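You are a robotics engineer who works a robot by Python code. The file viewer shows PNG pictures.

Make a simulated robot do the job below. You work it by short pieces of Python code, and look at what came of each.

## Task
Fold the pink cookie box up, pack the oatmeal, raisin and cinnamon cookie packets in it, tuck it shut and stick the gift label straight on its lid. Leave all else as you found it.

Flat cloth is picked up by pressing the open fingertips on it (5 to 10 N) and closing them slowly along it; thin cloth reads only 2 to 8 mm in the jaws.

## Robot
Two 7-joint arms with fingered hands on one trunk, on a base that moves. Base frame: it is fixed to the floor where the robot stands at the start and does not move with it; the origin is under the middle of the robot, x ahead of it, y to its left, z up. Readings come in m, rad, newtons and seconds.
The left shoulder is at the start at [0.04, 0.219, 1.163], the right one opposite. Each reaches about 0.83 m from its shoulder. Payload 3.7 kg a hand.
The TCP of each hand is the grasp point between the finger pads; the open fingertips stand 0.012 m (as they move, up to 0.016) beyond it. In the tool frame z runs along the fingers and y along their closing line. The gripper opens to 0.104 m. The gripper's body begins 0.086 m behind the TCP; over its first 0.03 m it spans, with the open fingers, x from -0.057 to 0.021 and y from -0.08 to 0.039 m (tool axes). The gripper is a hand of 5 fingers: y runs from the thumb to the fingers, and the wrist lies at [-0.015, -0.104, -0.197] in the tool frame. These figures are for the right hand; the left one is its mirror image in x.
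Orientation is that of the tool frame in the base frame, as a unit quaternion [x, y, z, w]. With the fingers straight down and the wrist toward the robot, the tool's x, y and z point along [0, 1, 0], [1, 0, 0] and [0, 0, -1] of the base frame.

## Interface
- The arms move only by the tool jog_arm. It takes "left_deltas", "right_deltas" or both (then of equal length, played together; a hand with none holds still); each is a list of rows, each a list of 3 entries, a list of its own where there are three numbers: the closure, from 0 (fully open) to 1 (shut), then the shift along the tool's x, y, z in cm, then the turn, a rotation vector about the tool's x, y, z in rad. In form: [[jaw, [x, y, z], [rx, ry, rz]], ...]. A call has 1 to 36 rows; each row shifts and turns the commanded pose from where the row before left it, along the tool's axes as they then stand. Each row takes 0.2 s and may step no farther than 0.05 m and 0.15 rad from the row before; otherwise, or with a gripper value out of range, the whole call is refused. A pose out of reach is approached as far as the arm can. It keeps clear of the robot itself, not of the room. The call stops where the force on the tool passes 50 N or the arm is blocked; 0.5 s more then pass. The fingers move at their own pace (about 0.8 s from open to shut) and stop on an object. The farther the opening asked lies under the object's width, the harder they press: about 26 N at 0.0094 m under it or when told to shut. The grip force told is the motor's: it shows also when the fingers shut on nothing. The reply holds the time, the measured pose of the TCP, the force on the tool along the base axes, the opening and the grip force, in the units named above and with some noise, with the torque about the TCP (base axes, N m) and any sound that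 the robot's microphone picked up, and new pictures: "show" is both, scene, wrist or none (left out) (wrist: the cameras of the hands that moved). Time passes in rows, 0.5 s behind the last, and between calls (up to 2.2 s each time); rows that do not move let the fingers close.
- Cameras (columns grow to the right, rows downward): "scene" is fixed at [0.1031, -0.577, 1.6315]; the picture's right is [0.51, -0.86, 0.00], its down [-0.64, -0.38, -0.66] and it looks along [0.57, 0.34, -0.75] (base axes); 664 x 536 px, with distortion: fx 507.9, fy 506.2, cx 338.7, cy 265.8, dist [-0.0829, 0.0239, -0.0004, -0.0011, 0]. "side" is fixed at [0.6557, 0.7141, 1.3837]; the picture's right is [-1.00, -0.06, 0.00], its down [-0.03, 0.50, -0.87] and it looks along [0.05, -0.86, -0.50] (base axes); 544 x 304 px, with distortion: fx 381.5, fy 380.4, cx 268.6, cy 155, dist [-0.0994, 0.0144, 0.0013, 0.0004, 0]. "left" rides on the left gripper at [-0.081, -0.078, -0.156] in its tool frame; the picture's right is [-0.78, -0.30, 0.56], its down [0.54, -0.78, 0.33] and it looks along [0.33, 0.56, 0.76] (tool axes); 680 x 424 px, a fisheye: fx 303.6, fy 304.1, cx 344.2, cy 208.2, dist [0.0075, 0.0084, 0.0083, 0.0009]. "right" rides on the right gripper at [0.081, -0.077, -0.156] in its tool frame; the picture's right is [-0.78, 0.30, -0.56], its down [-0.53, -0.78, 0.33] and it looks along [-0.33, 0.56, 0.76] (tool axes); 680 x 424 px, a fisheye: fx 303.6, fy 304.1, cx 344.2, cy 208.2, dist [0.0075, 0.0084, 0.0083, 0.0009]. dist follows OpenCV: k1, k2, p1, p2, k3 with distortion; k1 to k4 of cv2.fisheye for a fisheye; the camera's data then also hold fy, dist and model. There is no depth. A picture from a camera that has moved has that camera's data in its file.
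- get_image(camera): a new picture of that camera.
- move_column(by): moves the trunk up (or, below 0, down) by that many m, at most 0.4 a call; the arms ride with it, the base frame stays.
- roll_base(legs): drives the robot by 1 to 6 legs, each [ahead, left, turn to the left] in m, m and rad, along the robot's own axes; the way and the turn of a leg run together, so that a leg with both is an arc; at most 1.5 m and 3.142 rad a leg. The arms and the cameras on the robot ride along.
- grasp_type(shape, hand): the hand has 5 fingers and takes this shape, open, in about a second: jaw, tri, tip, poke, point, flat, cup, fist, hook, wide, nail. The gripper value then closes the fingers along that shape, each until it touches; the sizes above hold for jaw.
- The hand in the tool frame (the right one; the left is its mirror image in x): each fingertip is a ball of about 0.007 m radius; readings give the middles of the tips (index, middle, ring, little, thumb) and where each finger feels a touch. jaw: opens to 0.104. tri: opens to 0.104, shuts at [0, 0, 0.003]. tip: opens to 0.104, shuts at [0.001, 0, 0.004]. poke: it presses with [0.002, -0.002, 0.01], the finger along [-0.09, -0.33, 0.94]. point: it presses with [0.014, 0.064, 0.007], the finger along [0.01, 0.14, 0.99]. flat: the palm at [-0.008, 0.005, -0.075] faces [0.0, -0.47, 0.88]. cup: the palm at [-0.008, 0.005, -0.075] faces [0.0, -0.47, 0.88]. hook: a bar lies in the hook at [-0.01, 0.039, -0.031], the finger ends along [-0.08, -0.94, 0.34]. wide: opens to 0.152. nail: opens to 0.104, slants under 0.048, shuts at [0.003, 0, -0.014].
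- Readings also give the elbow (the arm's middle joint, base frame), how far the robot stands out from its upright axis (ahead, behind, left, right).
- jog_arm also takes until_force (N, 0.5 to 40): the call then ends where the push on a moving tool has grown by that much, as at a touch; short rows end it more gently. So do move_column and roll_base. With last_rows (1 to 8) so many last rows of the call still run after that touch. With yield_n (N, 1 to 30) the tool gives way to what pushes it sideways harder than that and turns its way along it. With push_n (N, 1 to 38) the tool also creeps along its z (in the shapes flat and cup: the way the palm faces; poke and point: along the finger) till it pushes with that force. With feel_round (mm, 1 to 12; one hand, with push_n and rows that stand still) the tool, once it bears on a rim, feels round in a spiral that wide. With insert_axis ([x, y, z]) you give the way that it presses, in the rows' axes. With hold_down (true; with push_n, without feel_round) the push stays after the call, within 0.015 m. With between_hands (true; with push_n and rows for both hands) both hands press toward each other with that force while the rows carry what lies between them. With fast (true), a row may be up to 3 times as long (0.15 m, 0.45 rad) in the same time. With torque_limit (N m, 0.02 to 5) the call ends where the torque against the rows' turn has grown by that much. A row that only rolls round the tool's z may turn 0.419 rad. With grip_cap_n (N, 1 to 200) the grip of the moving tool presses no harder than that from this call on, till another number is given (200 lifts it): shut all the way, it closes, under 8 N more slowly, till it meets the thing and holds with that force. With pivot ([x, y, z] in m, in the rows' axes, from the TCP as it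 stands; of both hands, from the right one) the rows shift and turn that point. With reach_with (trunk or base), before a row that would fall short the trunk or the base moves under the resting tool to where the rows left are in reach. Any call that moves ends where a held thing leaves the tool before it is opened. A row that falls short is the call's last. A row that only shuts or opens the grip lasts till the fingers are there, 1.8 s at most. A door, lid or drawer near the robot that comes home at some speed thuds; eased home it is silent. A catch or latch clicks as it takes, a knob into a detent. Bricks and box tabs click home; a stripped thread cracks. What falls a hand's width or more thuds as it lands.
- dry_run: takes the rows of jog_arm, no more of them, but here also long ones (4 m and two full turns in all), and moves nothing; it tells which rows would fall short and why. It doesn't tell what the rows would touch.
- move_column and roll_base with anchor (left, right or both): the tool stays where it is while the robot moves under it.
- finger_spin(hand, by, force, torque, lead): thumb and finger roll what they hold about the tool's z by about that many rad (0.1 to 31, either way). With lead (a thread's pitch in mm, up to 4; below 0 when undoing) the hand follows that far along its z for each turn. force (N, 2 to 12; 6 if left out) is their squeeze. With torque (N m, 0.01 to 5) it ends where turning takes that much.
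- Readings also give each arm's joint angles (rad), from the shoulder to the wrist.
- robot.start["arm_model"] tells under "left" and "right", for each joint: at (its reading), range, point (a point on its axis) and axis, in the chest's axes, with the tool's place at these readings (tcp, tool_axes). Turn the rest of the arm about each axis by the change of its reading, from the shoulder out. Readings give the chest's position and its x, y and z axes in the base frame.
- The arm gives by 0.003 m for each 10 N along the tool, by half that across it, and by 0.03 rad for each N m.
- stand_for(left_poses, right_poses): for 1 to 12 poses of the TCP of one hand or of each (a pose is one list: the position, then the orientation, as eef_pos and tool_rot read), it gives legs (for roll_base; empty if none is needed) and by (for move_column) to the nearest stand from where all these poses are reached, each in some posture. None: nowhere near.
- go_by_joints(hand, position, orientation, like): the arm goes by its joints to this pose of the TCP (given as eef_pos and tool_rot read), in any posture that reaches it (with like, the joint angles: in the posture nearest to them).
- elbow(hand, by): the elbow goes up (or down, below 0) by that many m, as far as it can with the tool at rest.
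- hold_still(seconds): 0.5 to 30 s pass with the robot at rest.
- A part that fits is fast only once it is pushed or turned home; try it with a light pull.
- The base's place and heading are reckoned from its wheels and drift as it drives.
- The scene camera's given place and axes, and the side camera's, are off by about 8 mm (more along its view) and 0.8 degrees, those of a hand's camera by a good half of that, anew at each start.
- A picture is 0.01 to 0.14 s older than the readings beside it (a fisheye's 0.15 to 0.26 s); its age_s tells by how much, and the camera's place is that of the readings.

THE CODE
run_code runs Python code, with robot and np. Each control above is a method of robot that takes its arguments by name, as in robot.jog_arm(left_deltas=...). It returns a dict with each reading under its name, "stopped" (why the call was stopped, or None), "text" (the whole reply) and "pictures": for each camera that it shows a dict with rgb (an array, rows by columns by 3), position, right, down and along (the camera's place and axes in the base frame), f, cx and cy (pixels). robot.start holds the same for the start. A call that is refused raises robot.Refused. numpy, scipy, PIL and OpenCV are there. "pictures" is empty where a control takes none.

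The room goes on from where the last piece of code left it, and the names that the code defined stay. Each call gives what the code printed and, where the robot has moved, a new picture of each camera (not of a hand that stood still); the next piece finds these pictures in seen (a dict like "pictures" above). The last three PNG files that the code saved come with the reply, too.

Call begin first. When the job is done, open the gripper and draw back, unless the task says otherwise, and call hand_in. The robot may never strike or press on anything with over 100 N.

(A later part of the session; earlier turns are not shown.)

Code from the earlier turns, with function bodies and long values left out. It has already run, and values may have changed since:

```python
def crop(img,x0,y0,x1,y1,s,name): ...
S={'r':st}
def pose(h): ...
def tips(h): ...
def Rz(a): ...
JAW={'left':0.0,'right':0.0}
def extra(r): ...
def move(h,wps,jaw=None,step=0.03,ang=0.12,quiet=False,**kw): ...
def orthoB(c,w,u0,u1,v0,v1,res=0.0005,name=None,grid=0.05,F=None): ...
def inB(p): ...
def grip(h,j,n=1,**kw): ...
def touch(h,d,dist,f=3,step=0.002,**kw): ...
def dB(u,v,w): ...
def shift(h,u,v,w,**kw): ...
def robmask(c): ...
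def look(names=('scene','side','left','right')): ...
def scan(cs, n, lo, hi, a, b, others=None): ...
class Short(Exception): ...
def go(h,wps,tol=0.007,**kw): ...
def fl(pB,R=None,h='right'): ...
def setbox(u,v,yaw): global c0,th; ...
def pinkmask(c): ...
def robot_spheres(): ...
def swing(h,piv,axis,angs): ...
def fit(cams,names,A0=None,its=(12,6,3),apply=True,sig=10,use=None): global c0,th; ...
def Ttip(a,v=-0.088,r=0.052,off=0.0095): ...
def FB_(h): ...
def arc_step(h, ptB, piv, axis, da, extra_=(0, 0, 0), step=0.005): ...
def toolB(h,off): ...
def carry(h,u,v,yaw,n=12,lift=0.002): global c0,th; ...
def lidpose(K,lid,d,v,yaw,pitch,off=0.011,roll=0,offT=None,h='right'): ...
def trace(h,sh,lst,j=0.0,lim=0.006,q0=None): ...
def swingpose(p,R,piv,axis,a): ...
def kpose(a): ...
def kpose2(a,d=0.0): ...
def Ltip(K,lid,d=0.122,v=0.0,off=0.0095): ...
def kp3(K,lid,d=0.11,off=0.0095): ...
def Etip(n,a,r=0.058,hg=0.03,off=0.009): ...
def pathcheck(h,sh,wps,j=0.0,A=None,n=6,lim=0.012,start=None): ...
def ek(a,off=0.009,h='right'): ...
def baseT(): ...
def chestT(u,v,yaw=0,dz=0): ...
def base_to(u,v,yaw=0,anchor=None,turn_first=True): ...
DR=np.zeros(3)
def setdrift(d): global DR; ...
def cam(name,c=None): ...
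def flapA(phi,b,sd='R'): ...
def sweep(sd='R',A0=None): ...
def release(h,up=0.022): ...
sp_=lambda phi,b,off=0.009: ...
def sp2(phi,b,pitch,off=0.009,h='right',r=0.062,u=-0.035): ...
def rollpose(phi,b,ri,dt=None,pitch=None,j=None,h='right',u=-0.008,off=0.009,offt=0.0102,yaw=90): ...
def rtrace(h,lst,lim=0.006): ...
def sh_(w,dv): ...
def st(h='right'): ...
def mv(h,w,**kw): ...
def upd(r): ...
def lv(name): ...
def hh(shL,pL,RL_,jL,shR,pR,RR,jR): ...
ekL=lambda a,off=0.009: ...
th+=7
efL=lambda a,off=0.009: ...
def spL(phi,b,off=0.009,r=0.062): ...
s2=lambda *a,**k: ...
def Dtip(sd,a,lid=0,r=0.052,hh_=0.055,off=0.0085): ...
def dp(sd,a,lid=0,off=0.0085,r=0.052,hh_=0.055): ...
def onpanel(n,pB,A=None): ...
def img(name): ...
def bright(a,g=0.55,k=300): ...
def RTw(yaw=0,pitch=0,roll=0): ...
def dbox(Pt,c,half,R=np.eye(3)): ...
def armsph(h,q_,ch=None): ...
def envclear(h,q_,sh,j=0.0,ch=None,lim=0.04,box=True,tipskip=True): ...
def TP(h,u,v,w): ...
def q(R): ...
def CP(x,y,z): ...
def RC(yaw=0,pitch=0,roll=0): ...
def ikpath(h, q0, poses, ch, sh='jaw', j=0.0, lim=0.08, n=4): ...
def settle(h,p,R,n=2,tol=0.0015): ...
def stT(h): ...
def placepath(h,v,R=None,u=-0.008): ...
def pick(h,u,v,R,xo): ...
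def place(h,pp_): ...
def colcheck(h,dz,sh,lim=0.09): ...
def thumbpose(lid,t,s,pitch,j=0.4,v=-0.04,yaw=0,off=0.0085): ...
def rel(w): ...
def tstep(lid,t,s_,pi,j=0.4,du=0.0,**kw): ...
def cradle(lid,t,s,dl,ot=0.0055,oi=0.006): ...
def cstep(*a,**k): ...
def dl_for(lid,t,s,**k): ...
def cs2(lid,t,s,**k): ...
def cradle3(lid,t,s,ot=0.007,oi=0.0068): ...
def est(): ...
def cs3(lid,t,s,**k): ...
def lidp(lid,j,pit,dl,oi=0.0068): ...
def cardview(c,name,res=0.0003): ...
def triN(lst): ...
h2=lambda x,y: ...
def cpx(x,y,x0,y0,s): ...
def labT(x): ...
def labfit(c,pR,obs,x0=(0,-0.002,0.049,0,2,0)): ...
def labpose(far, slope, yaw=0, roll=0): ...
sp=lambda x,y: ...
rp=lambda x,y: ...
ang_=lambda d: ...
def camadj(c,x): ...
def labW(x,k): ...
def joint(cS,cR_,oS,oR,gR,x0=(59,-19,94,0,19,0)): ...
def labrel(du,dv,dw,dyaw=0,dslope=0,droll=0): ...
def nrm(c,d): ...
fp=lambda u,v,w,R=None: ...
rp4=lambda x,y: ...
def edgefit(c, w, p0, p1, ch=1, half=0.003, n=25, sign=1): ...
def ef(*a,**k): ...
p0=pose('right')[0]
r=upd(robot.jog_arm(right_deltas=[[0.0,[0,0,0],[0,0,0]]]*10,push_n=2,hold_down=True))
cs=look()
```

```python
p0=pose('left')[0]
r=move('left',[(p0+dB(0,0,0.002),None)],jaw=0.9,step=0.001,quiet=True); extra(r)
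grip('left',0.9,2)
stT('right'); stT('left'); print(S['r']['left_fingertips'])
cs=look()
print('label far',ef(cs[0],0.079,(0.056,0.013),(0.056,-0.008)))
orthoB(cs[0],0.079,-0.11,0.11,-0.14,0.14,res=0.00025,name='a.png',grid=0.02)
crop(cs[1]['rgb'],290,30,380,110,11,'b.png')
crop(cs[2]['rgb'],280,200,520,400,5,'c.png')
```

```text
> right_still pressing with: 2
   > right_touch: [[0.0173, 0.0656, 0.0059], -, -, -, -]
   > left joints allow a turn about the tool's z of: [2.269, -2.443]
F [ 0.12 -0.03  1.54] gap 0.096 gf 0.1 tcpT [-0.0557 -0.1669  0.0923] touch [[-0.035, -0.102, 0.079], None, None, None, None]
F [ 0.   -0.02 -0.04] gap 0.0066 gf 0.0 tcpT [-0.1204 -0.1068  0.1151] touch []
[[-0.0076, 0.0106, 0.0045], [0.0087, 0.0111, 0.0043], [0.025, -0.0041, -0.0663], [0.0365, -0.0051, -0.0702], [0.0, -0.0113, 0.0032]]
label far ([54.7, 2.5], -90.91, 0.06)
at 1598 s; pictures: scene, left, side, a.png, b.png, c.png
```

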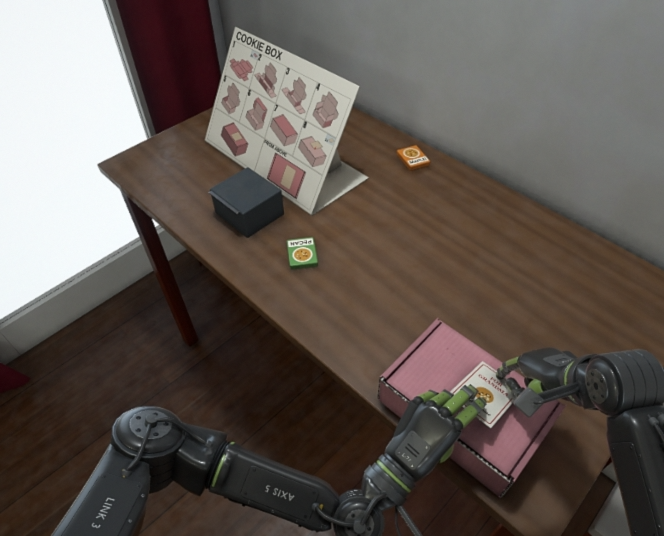

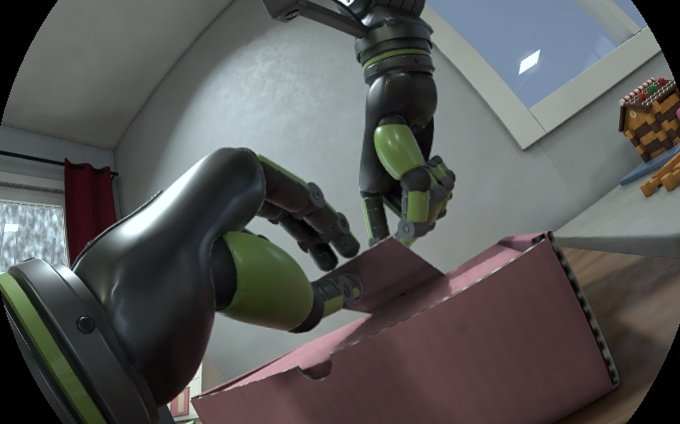

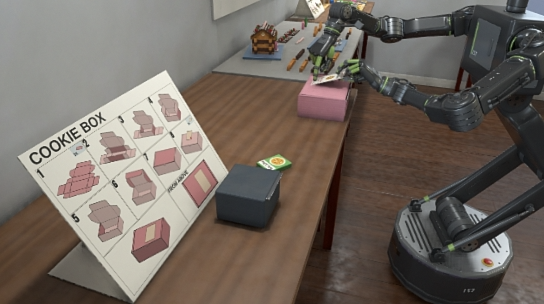

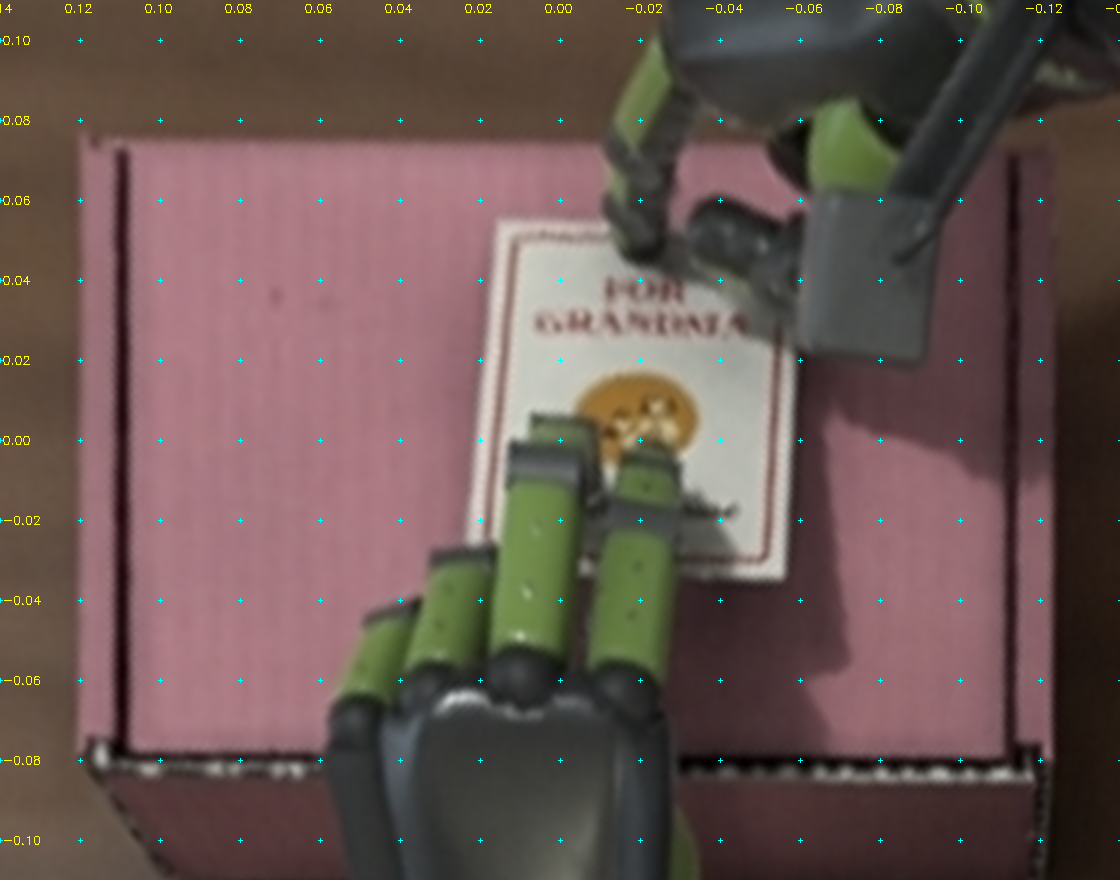

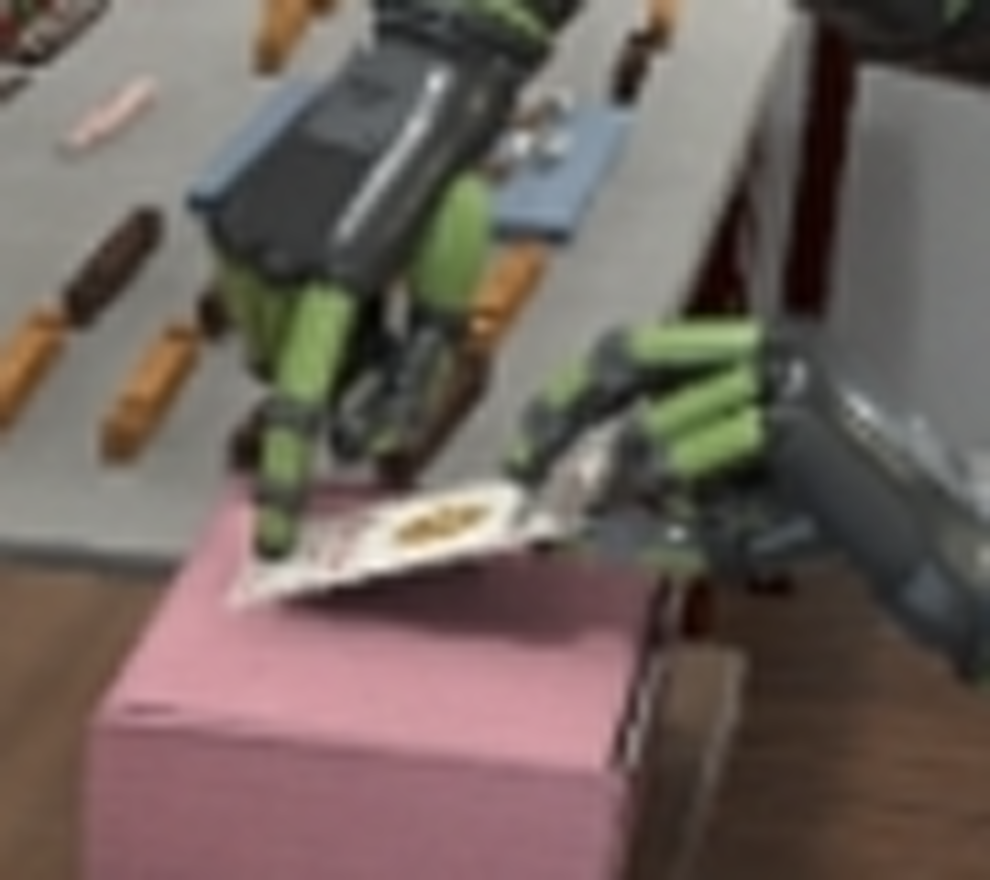

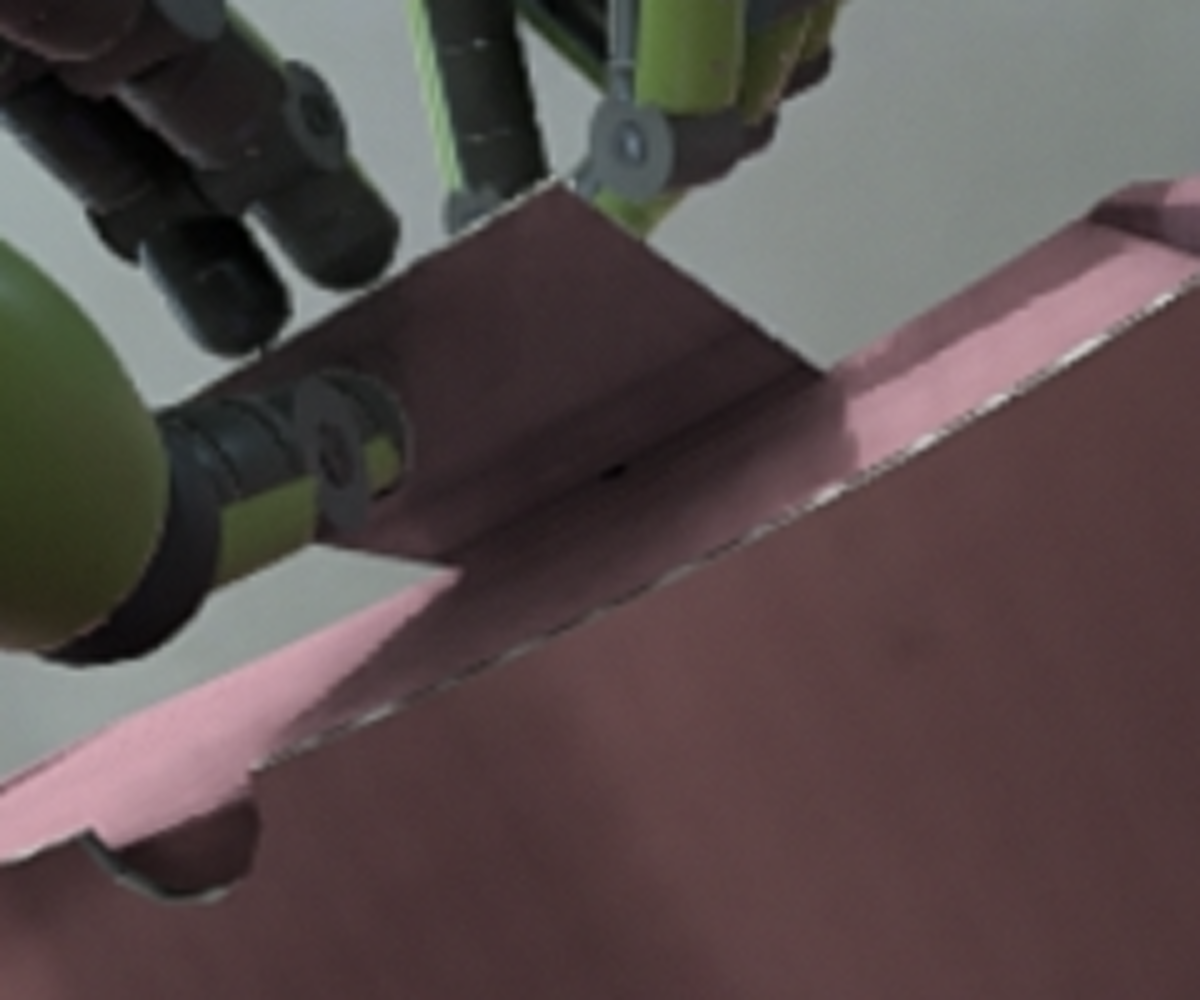

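```python
r=shift('left',-0.011,-0.0003,0,step=0.002,quiet=True); print(r['stopped'])
stT('right'); stT('left')
cs=look()
print('label far',ef(cs[0],0.079,(0.055,0.013),(0.055,-0.008)))
orthoB(cs[0],0.079,-0.11,0.11,-0.14,0.14,res=0.00025,name='a.png',grid=0.02)
crop(cs[2]['rgb'],280,200,520,400,5,'c.png')
```

```text
None
F [0.46 0.01 2.37] gap 0.0963 gf 0.0 tcpT [-0.0566 -0.1672  0.0919] touch [[-0.035, -0.103, 0.078], None, None, None, None]
F [ 0.06 -0.03  0.04] gap 0.0066 gf 0.0 tcpT [-0.1326 -0.1068  0.1143] touch []
label far ([54.4, 2.5], -90.92, 0.08)
at 1601 s; pictures: scene, right, left, side, a.png, c.png
```

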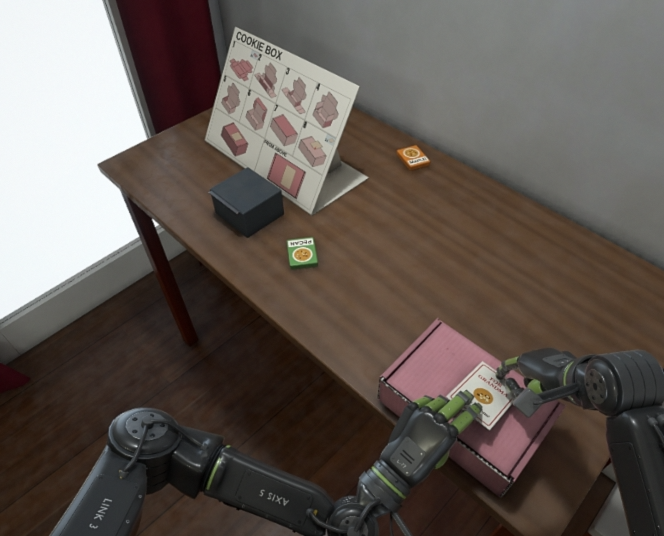

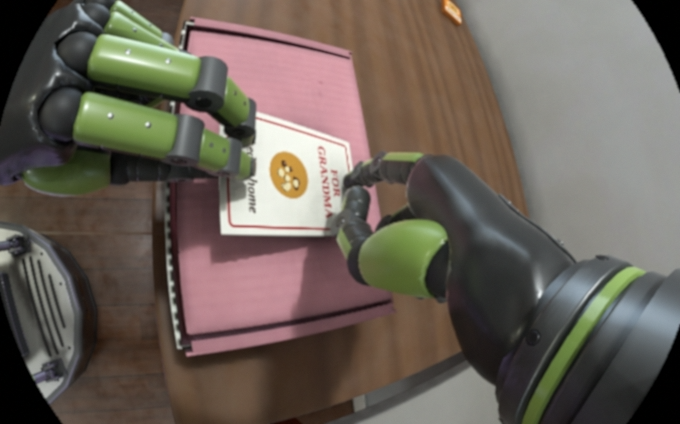

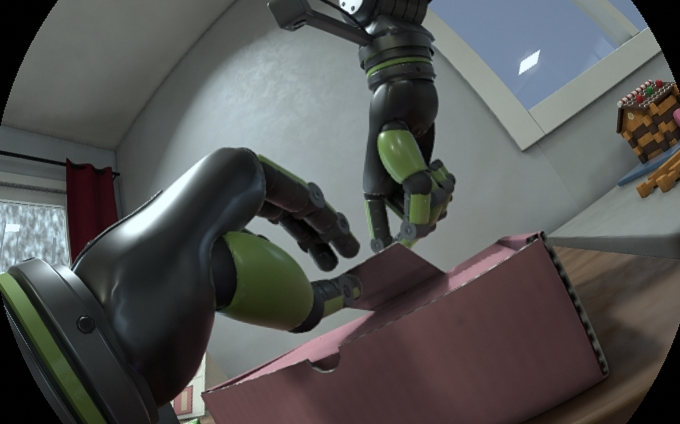

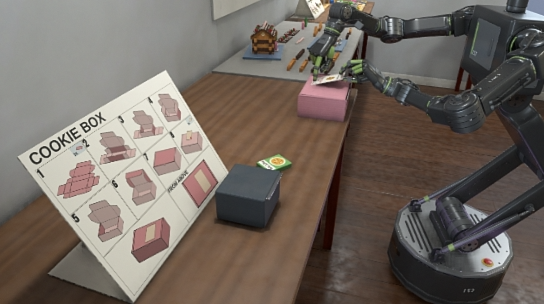

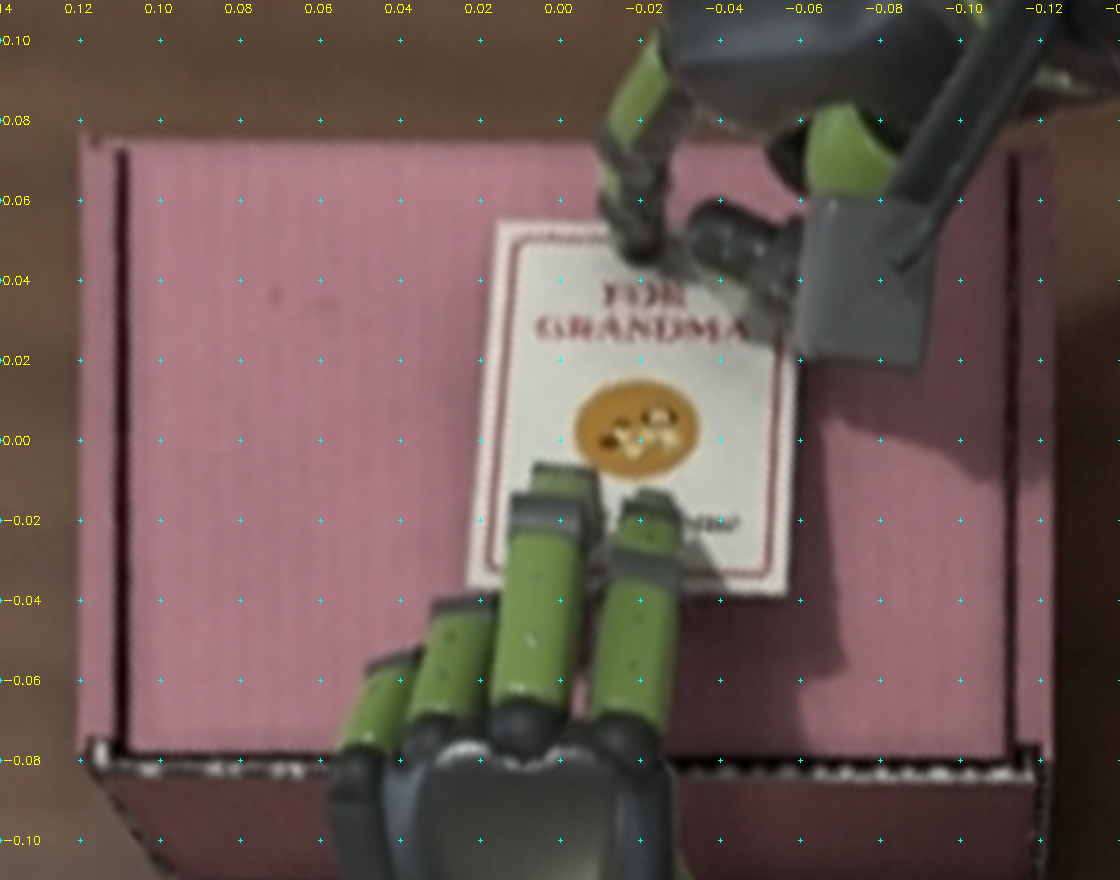

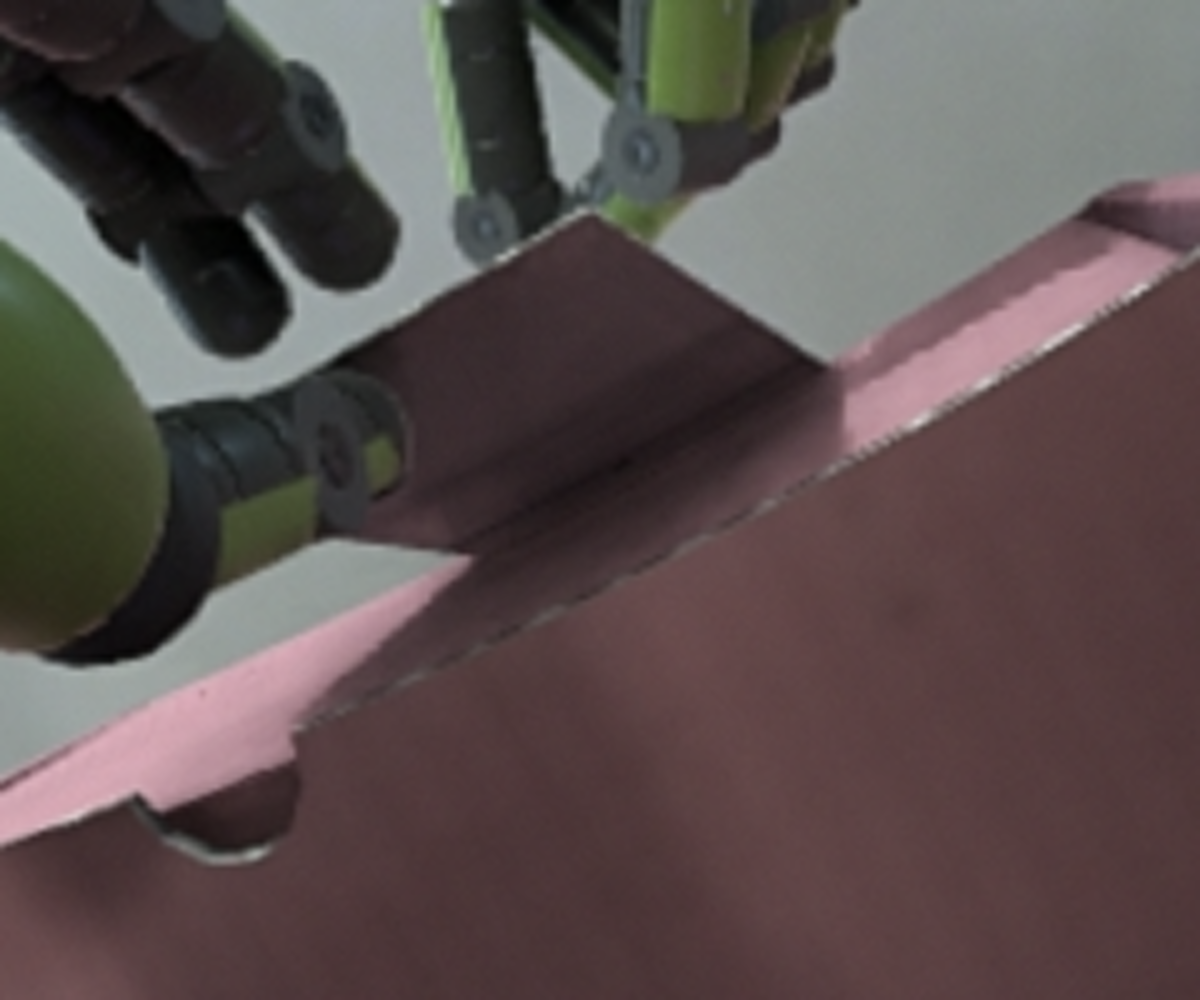

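```python
r=shift('left',-0.022,-0.0005,0,step=0.0015,quiet=True); print(r['stopped'])
r=shift('left',-0.03,0,0.012,step=0.005,quiet=True); print(r['stopped'])
stT('right'); stT('left')
cs=look()
lw=lambda u:0.0765+u*0.027
print('label far',ef(cs[0],lw,(0.056,0.013),(0.056,-0.008)),'left',ef(cs[0],lw,(-0.045,0.0165),(0.05,0.0165)),'right',ef(cs[0],lw,(0.01,-0.0595),(-0.05,-0.0595)))
orthoB(cs[0],0.079,-0.11,0.11,-0.14,0.14,res=0.00025,name='a.png',grid=0.02)
crop(cs[3]['rgb'],140,20,420,370,3,'b.png')
crop(cs[2]['rgb'],280,200,520,400,5,'c.png')
```

```text
None
None
F [ 0.31 -0.06  1.83] gap 0.0957 gf 0.1 tcpT [-0.0566 -0.1674  0.0867] touch [[-0.03, -0.105, 0.072], None, None, None, None]
F [ 0.02 -0.05 -0.24] gap 0.0094 gf 0.0 tcpT [-0.1838 -0.1099  0.126 ] touch []
label far ([54.2, 2.5], -90.77, 0.06) left ([2.5, 16.1], -0.75, 0.06) right ([-20.0, -59.5], 179.22, 0.07)
at 1608 s; pictures: scene, right, left, side, a.png, b.png, c.png
```

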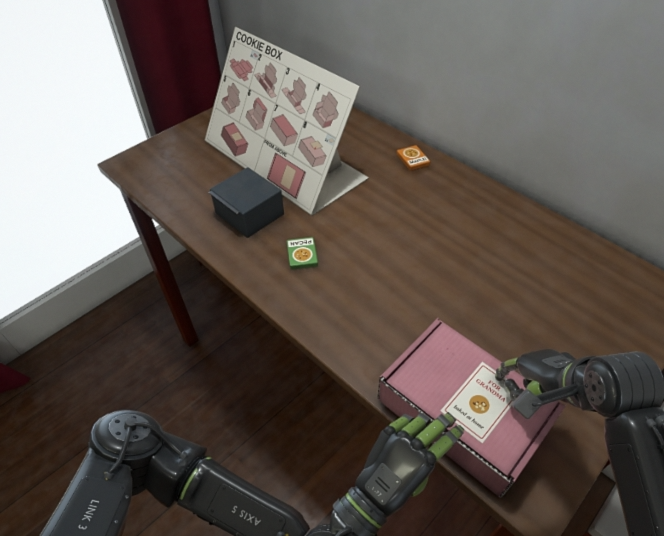

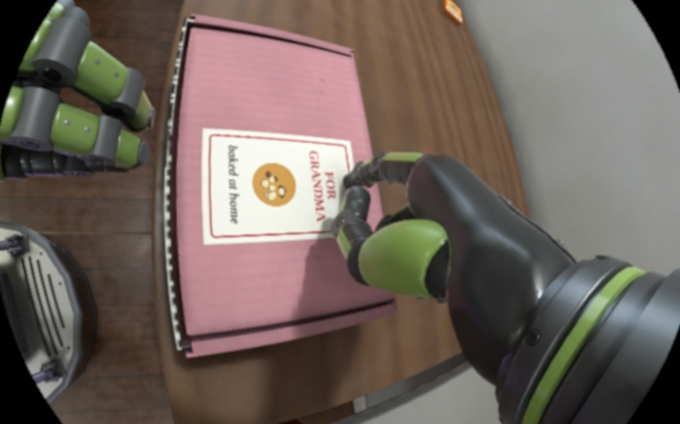

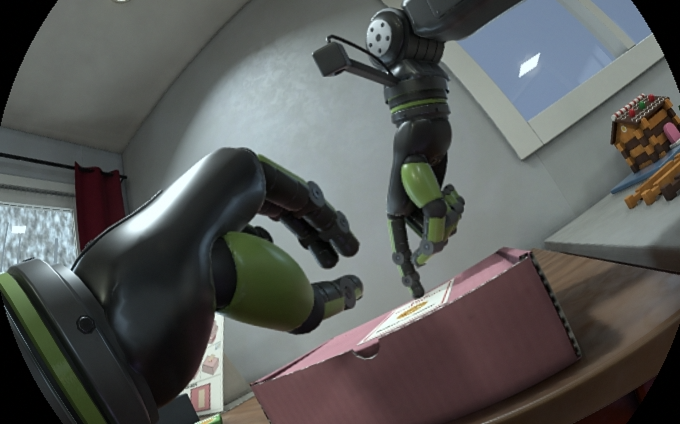

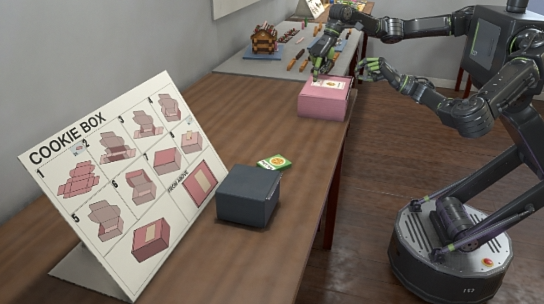

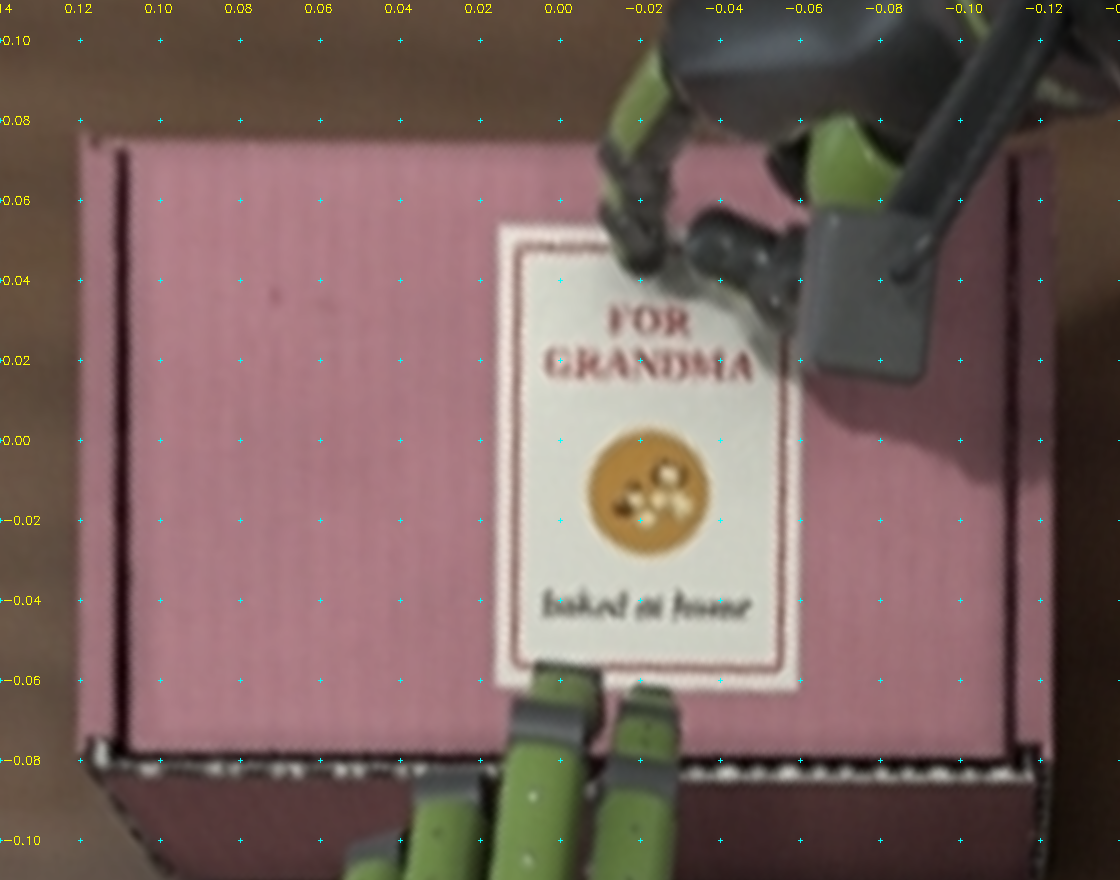

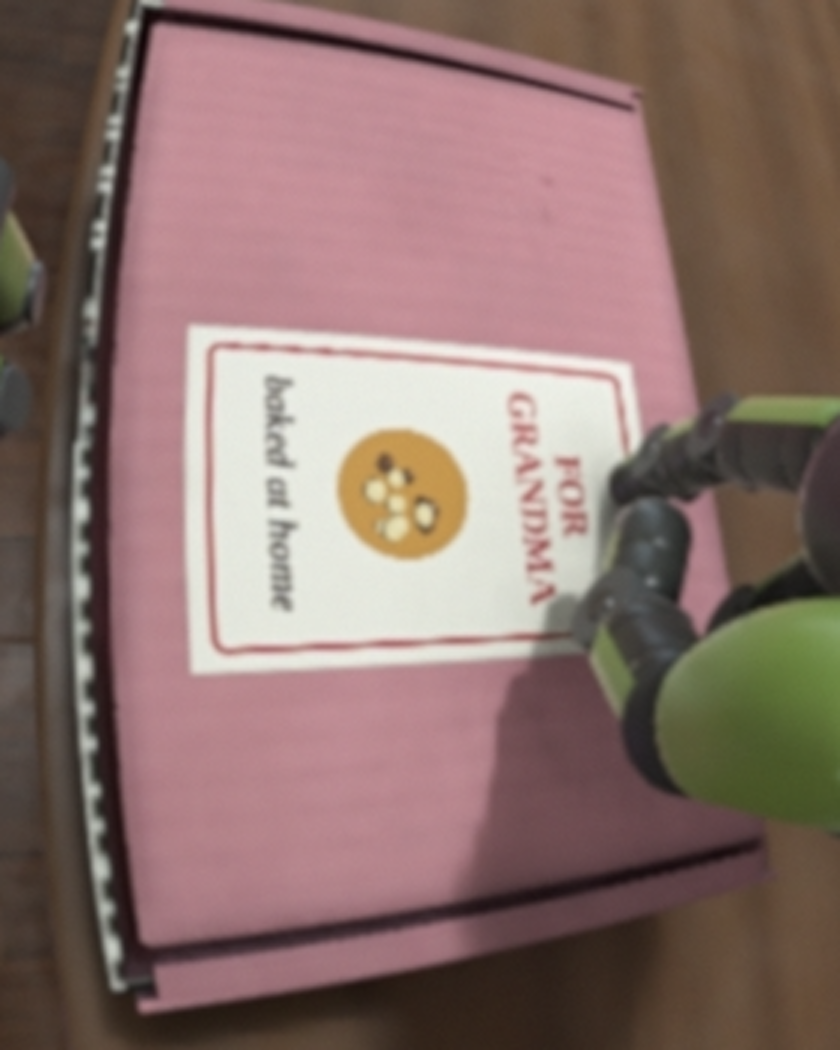

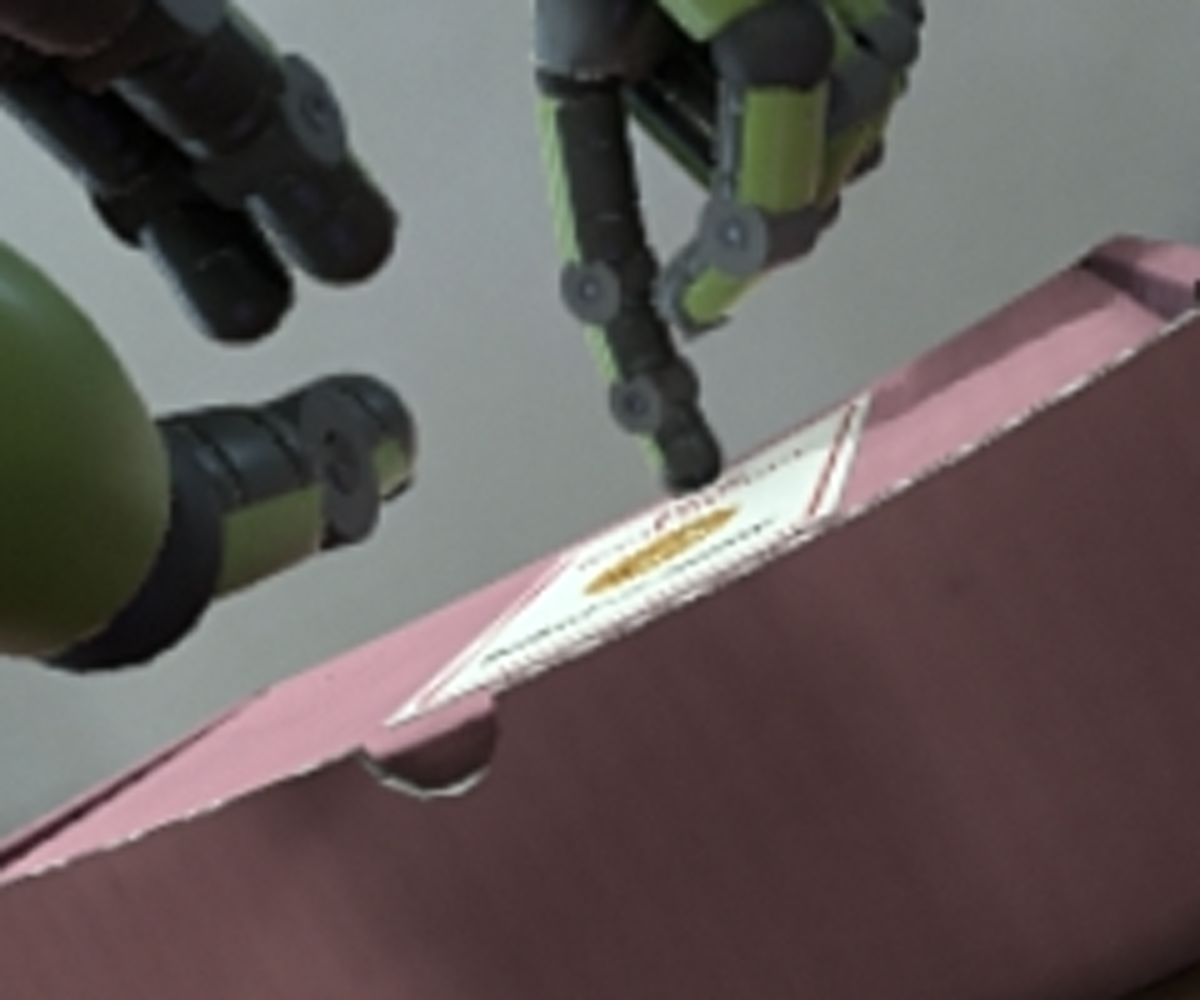

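```python
shift('left',-0.06,0.01,0.02,step=0.015,quiet=True)
def prs(f,n=7):
    r=upd(robot.jog_arm(right_deltas=[[0.0,[0,0,0],[0,0,0]]]*n,push_n=f,hold_down=True))
    r=upd(robot.hold_still(seconds=1.0)); p,R=pose('right'); t_=r.get('right_touch'); 
    print('  F',FB_('right').round(1),'tcp',inB(p-DR).round(4),'touch',None if not t_ else [None if a is None else inB(p+R@np.array(a)-DR).round(4).tolist() for a in t_],r['stopped'])
PR0,RR0=pose('right')
prs(4); prs(7)
def dab(u,v,f=7,up=0.012,w0=0.002):
    p,R=pose('right'); tg=PR0+dB(u-0.045,v+0.021,(u-0.045)*0.027)
    move('right',[(p+dB(0,0,up),RR0)],step=0.004,quiet=True)
    F=FB_('right')
    if np.linalg.norm(F)>1.8: print('still loaded',F); raise Short('loaded')
    move('right',[(tg+dB(0,0,0.009),RR0)],step=0.012,quiet=True); settle('right',tg+dB(0,0,0.009),RR0,n=1,tol=0.002)
    move('right',[(tg+dB(0,0,w0),RR0)],step=0.003,quiet=True)
    print('dab',u,v); prs(f)
dab(-0.004,-0.022)
cs=look()
orthoB(cs[0],0.079,-0.11,0.11,-0.14,0.14,res=0.00025,name='a.png',grid=0.02)
crop(cs[2]['rgb'],280,200,560,424,4,'c.png')
```

```text
F [ 0.1 -0.2  3.6] tcp [ 0.0178 -0.0765  0.0874] touch [[0.0465, -0.0152, 0.0738], None, None, None, None] None
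  F [-1.1 -1.8  7. ] tcp [ 0.0183 -0.0755  0.0877] touch [[0.0473, -0.0134, 0.0748], None, None, None, None] None
dab -0.004 -0.022
  F [-2.  -1.5  6.3] tcp [-0.0319 -0.076   0.086 ] touch [[-0.0018, -0.014, 0.0745], None, None, None, None] None
at 1624 s; pictures: scene, right, left, side, a.png, c.png
```

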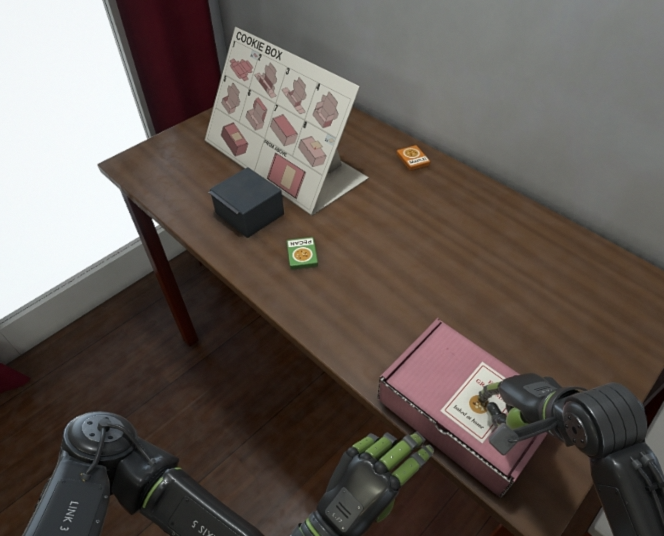

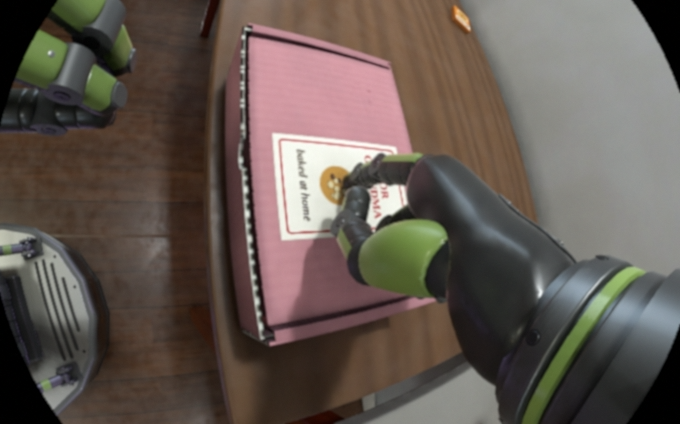

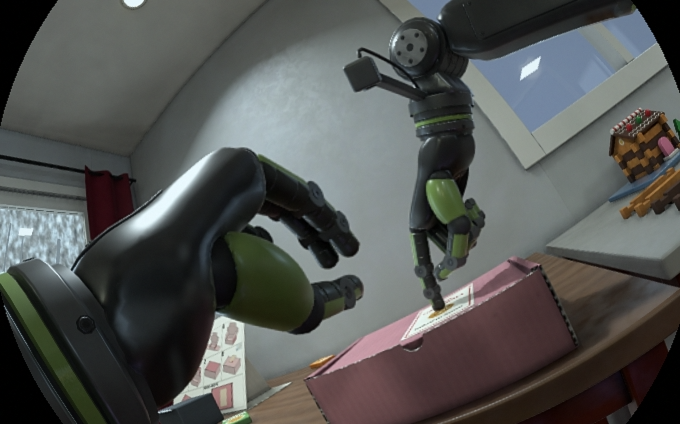

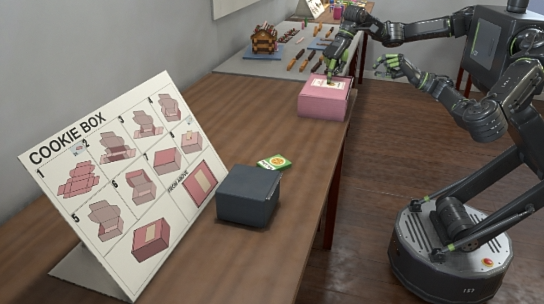

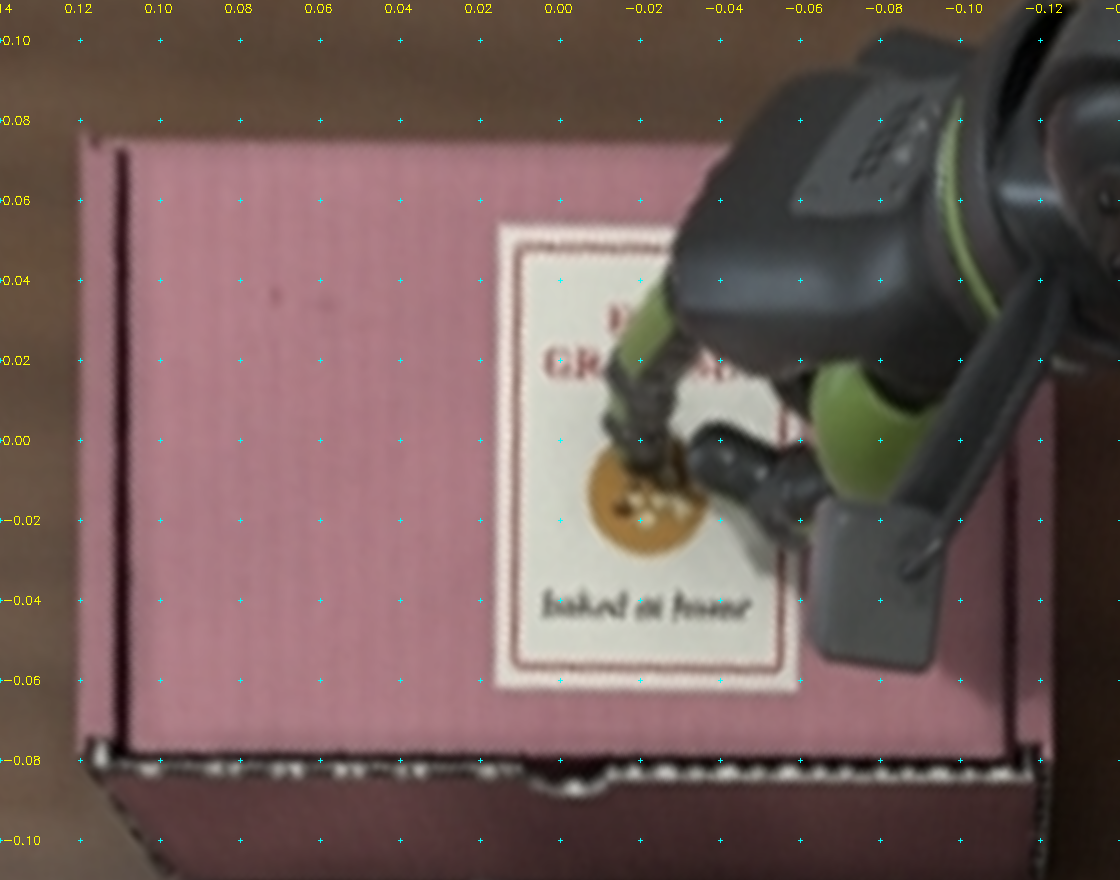

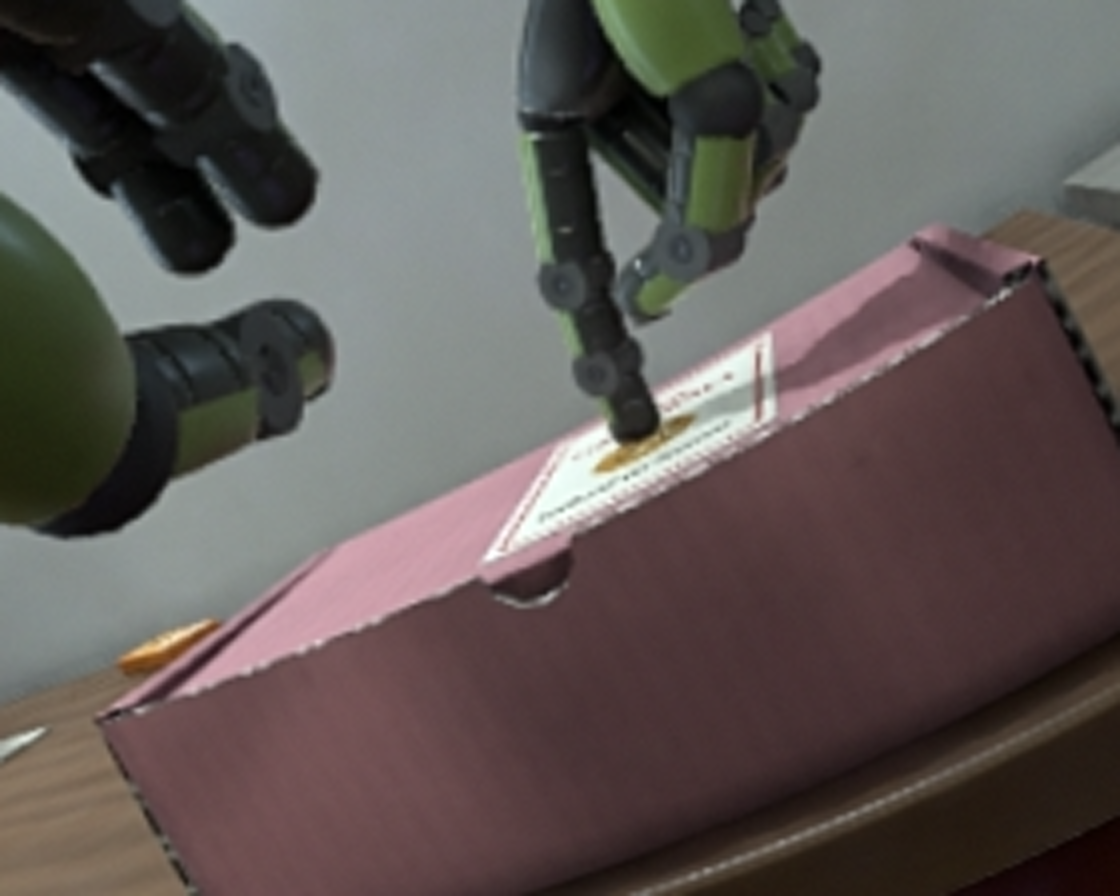

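```python
shift('left',-0.02,0.09,0.0,step=0.02,quiet=True)
print(hh('tri',*pose('left'),0.9,'point',PR0+dB(-0.095,0.025,0),RR0,0.0))
for u_,vs_ in ((0.042,(0.004,-0.048)),(0.019,(-0.048,-0.022,0.004)),(-0.004,(0.004,-0.048))):
    for v_ in vs_: dab(u_,v_,8)
cs=look()
orthoB(cs[0],0.079,-0.11,0.11,-0.14,0.14,res=0.00025,name='a.png',grid=0.02)
```

```text
(117, 'i0', 'cam')
dab 0.042 0.004
  F [-2.6 -1.8  7.7] tcp [ 0.014  -0.0509  0.0864] touch [[0.043, 0.0108, 0.074], None, None, None, None] None
dab 0.042 -0.048
  F [-0.8 -1.   7.9] tcp [ 0.0149 -0.1035  0.0864] touch [[0.0448, -0.0415, 0.0732], None, None, None, None] None
dab 0.019 -0.048
  F [-1.9 -2.2  7.4] tcp [-0.0095 -0.1015  0.0867] touch [[0.0197, -0.04, 0.0741], None, None, None, None] None
dab 0.019 -0.022
  F [-1.4 -2.1  8.3] tcp [-0.0083 -0.0753  0.0853] touch [[0.021, -0.0136, 0.0727], None, None, None, None] None
dab 0.019 0.004
  F [-1.6 -1.7  7. ] tcp [-0.0071 -0.0511  0.0863] touch [[0.0229, 0.0105, 0.0739], None, None, None, None] None
dab -0.004 0.004
  F [-1.8 -2.4  7.6] tcp [-0.032  -0.0502  0.0855] touch [[-0.0018, 0.0121, 0.0723], None, None, None, None] None
dab -0.004 -0.048
  F [-1.6 -1.7  7.8] tcp [-0.0309 -0.103   0.0856] touch [[-0.0016, -0.0408, 0.0727], None, None, None, None] None
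at 1679 s; pictures: scene, right, left, side, a.png
```

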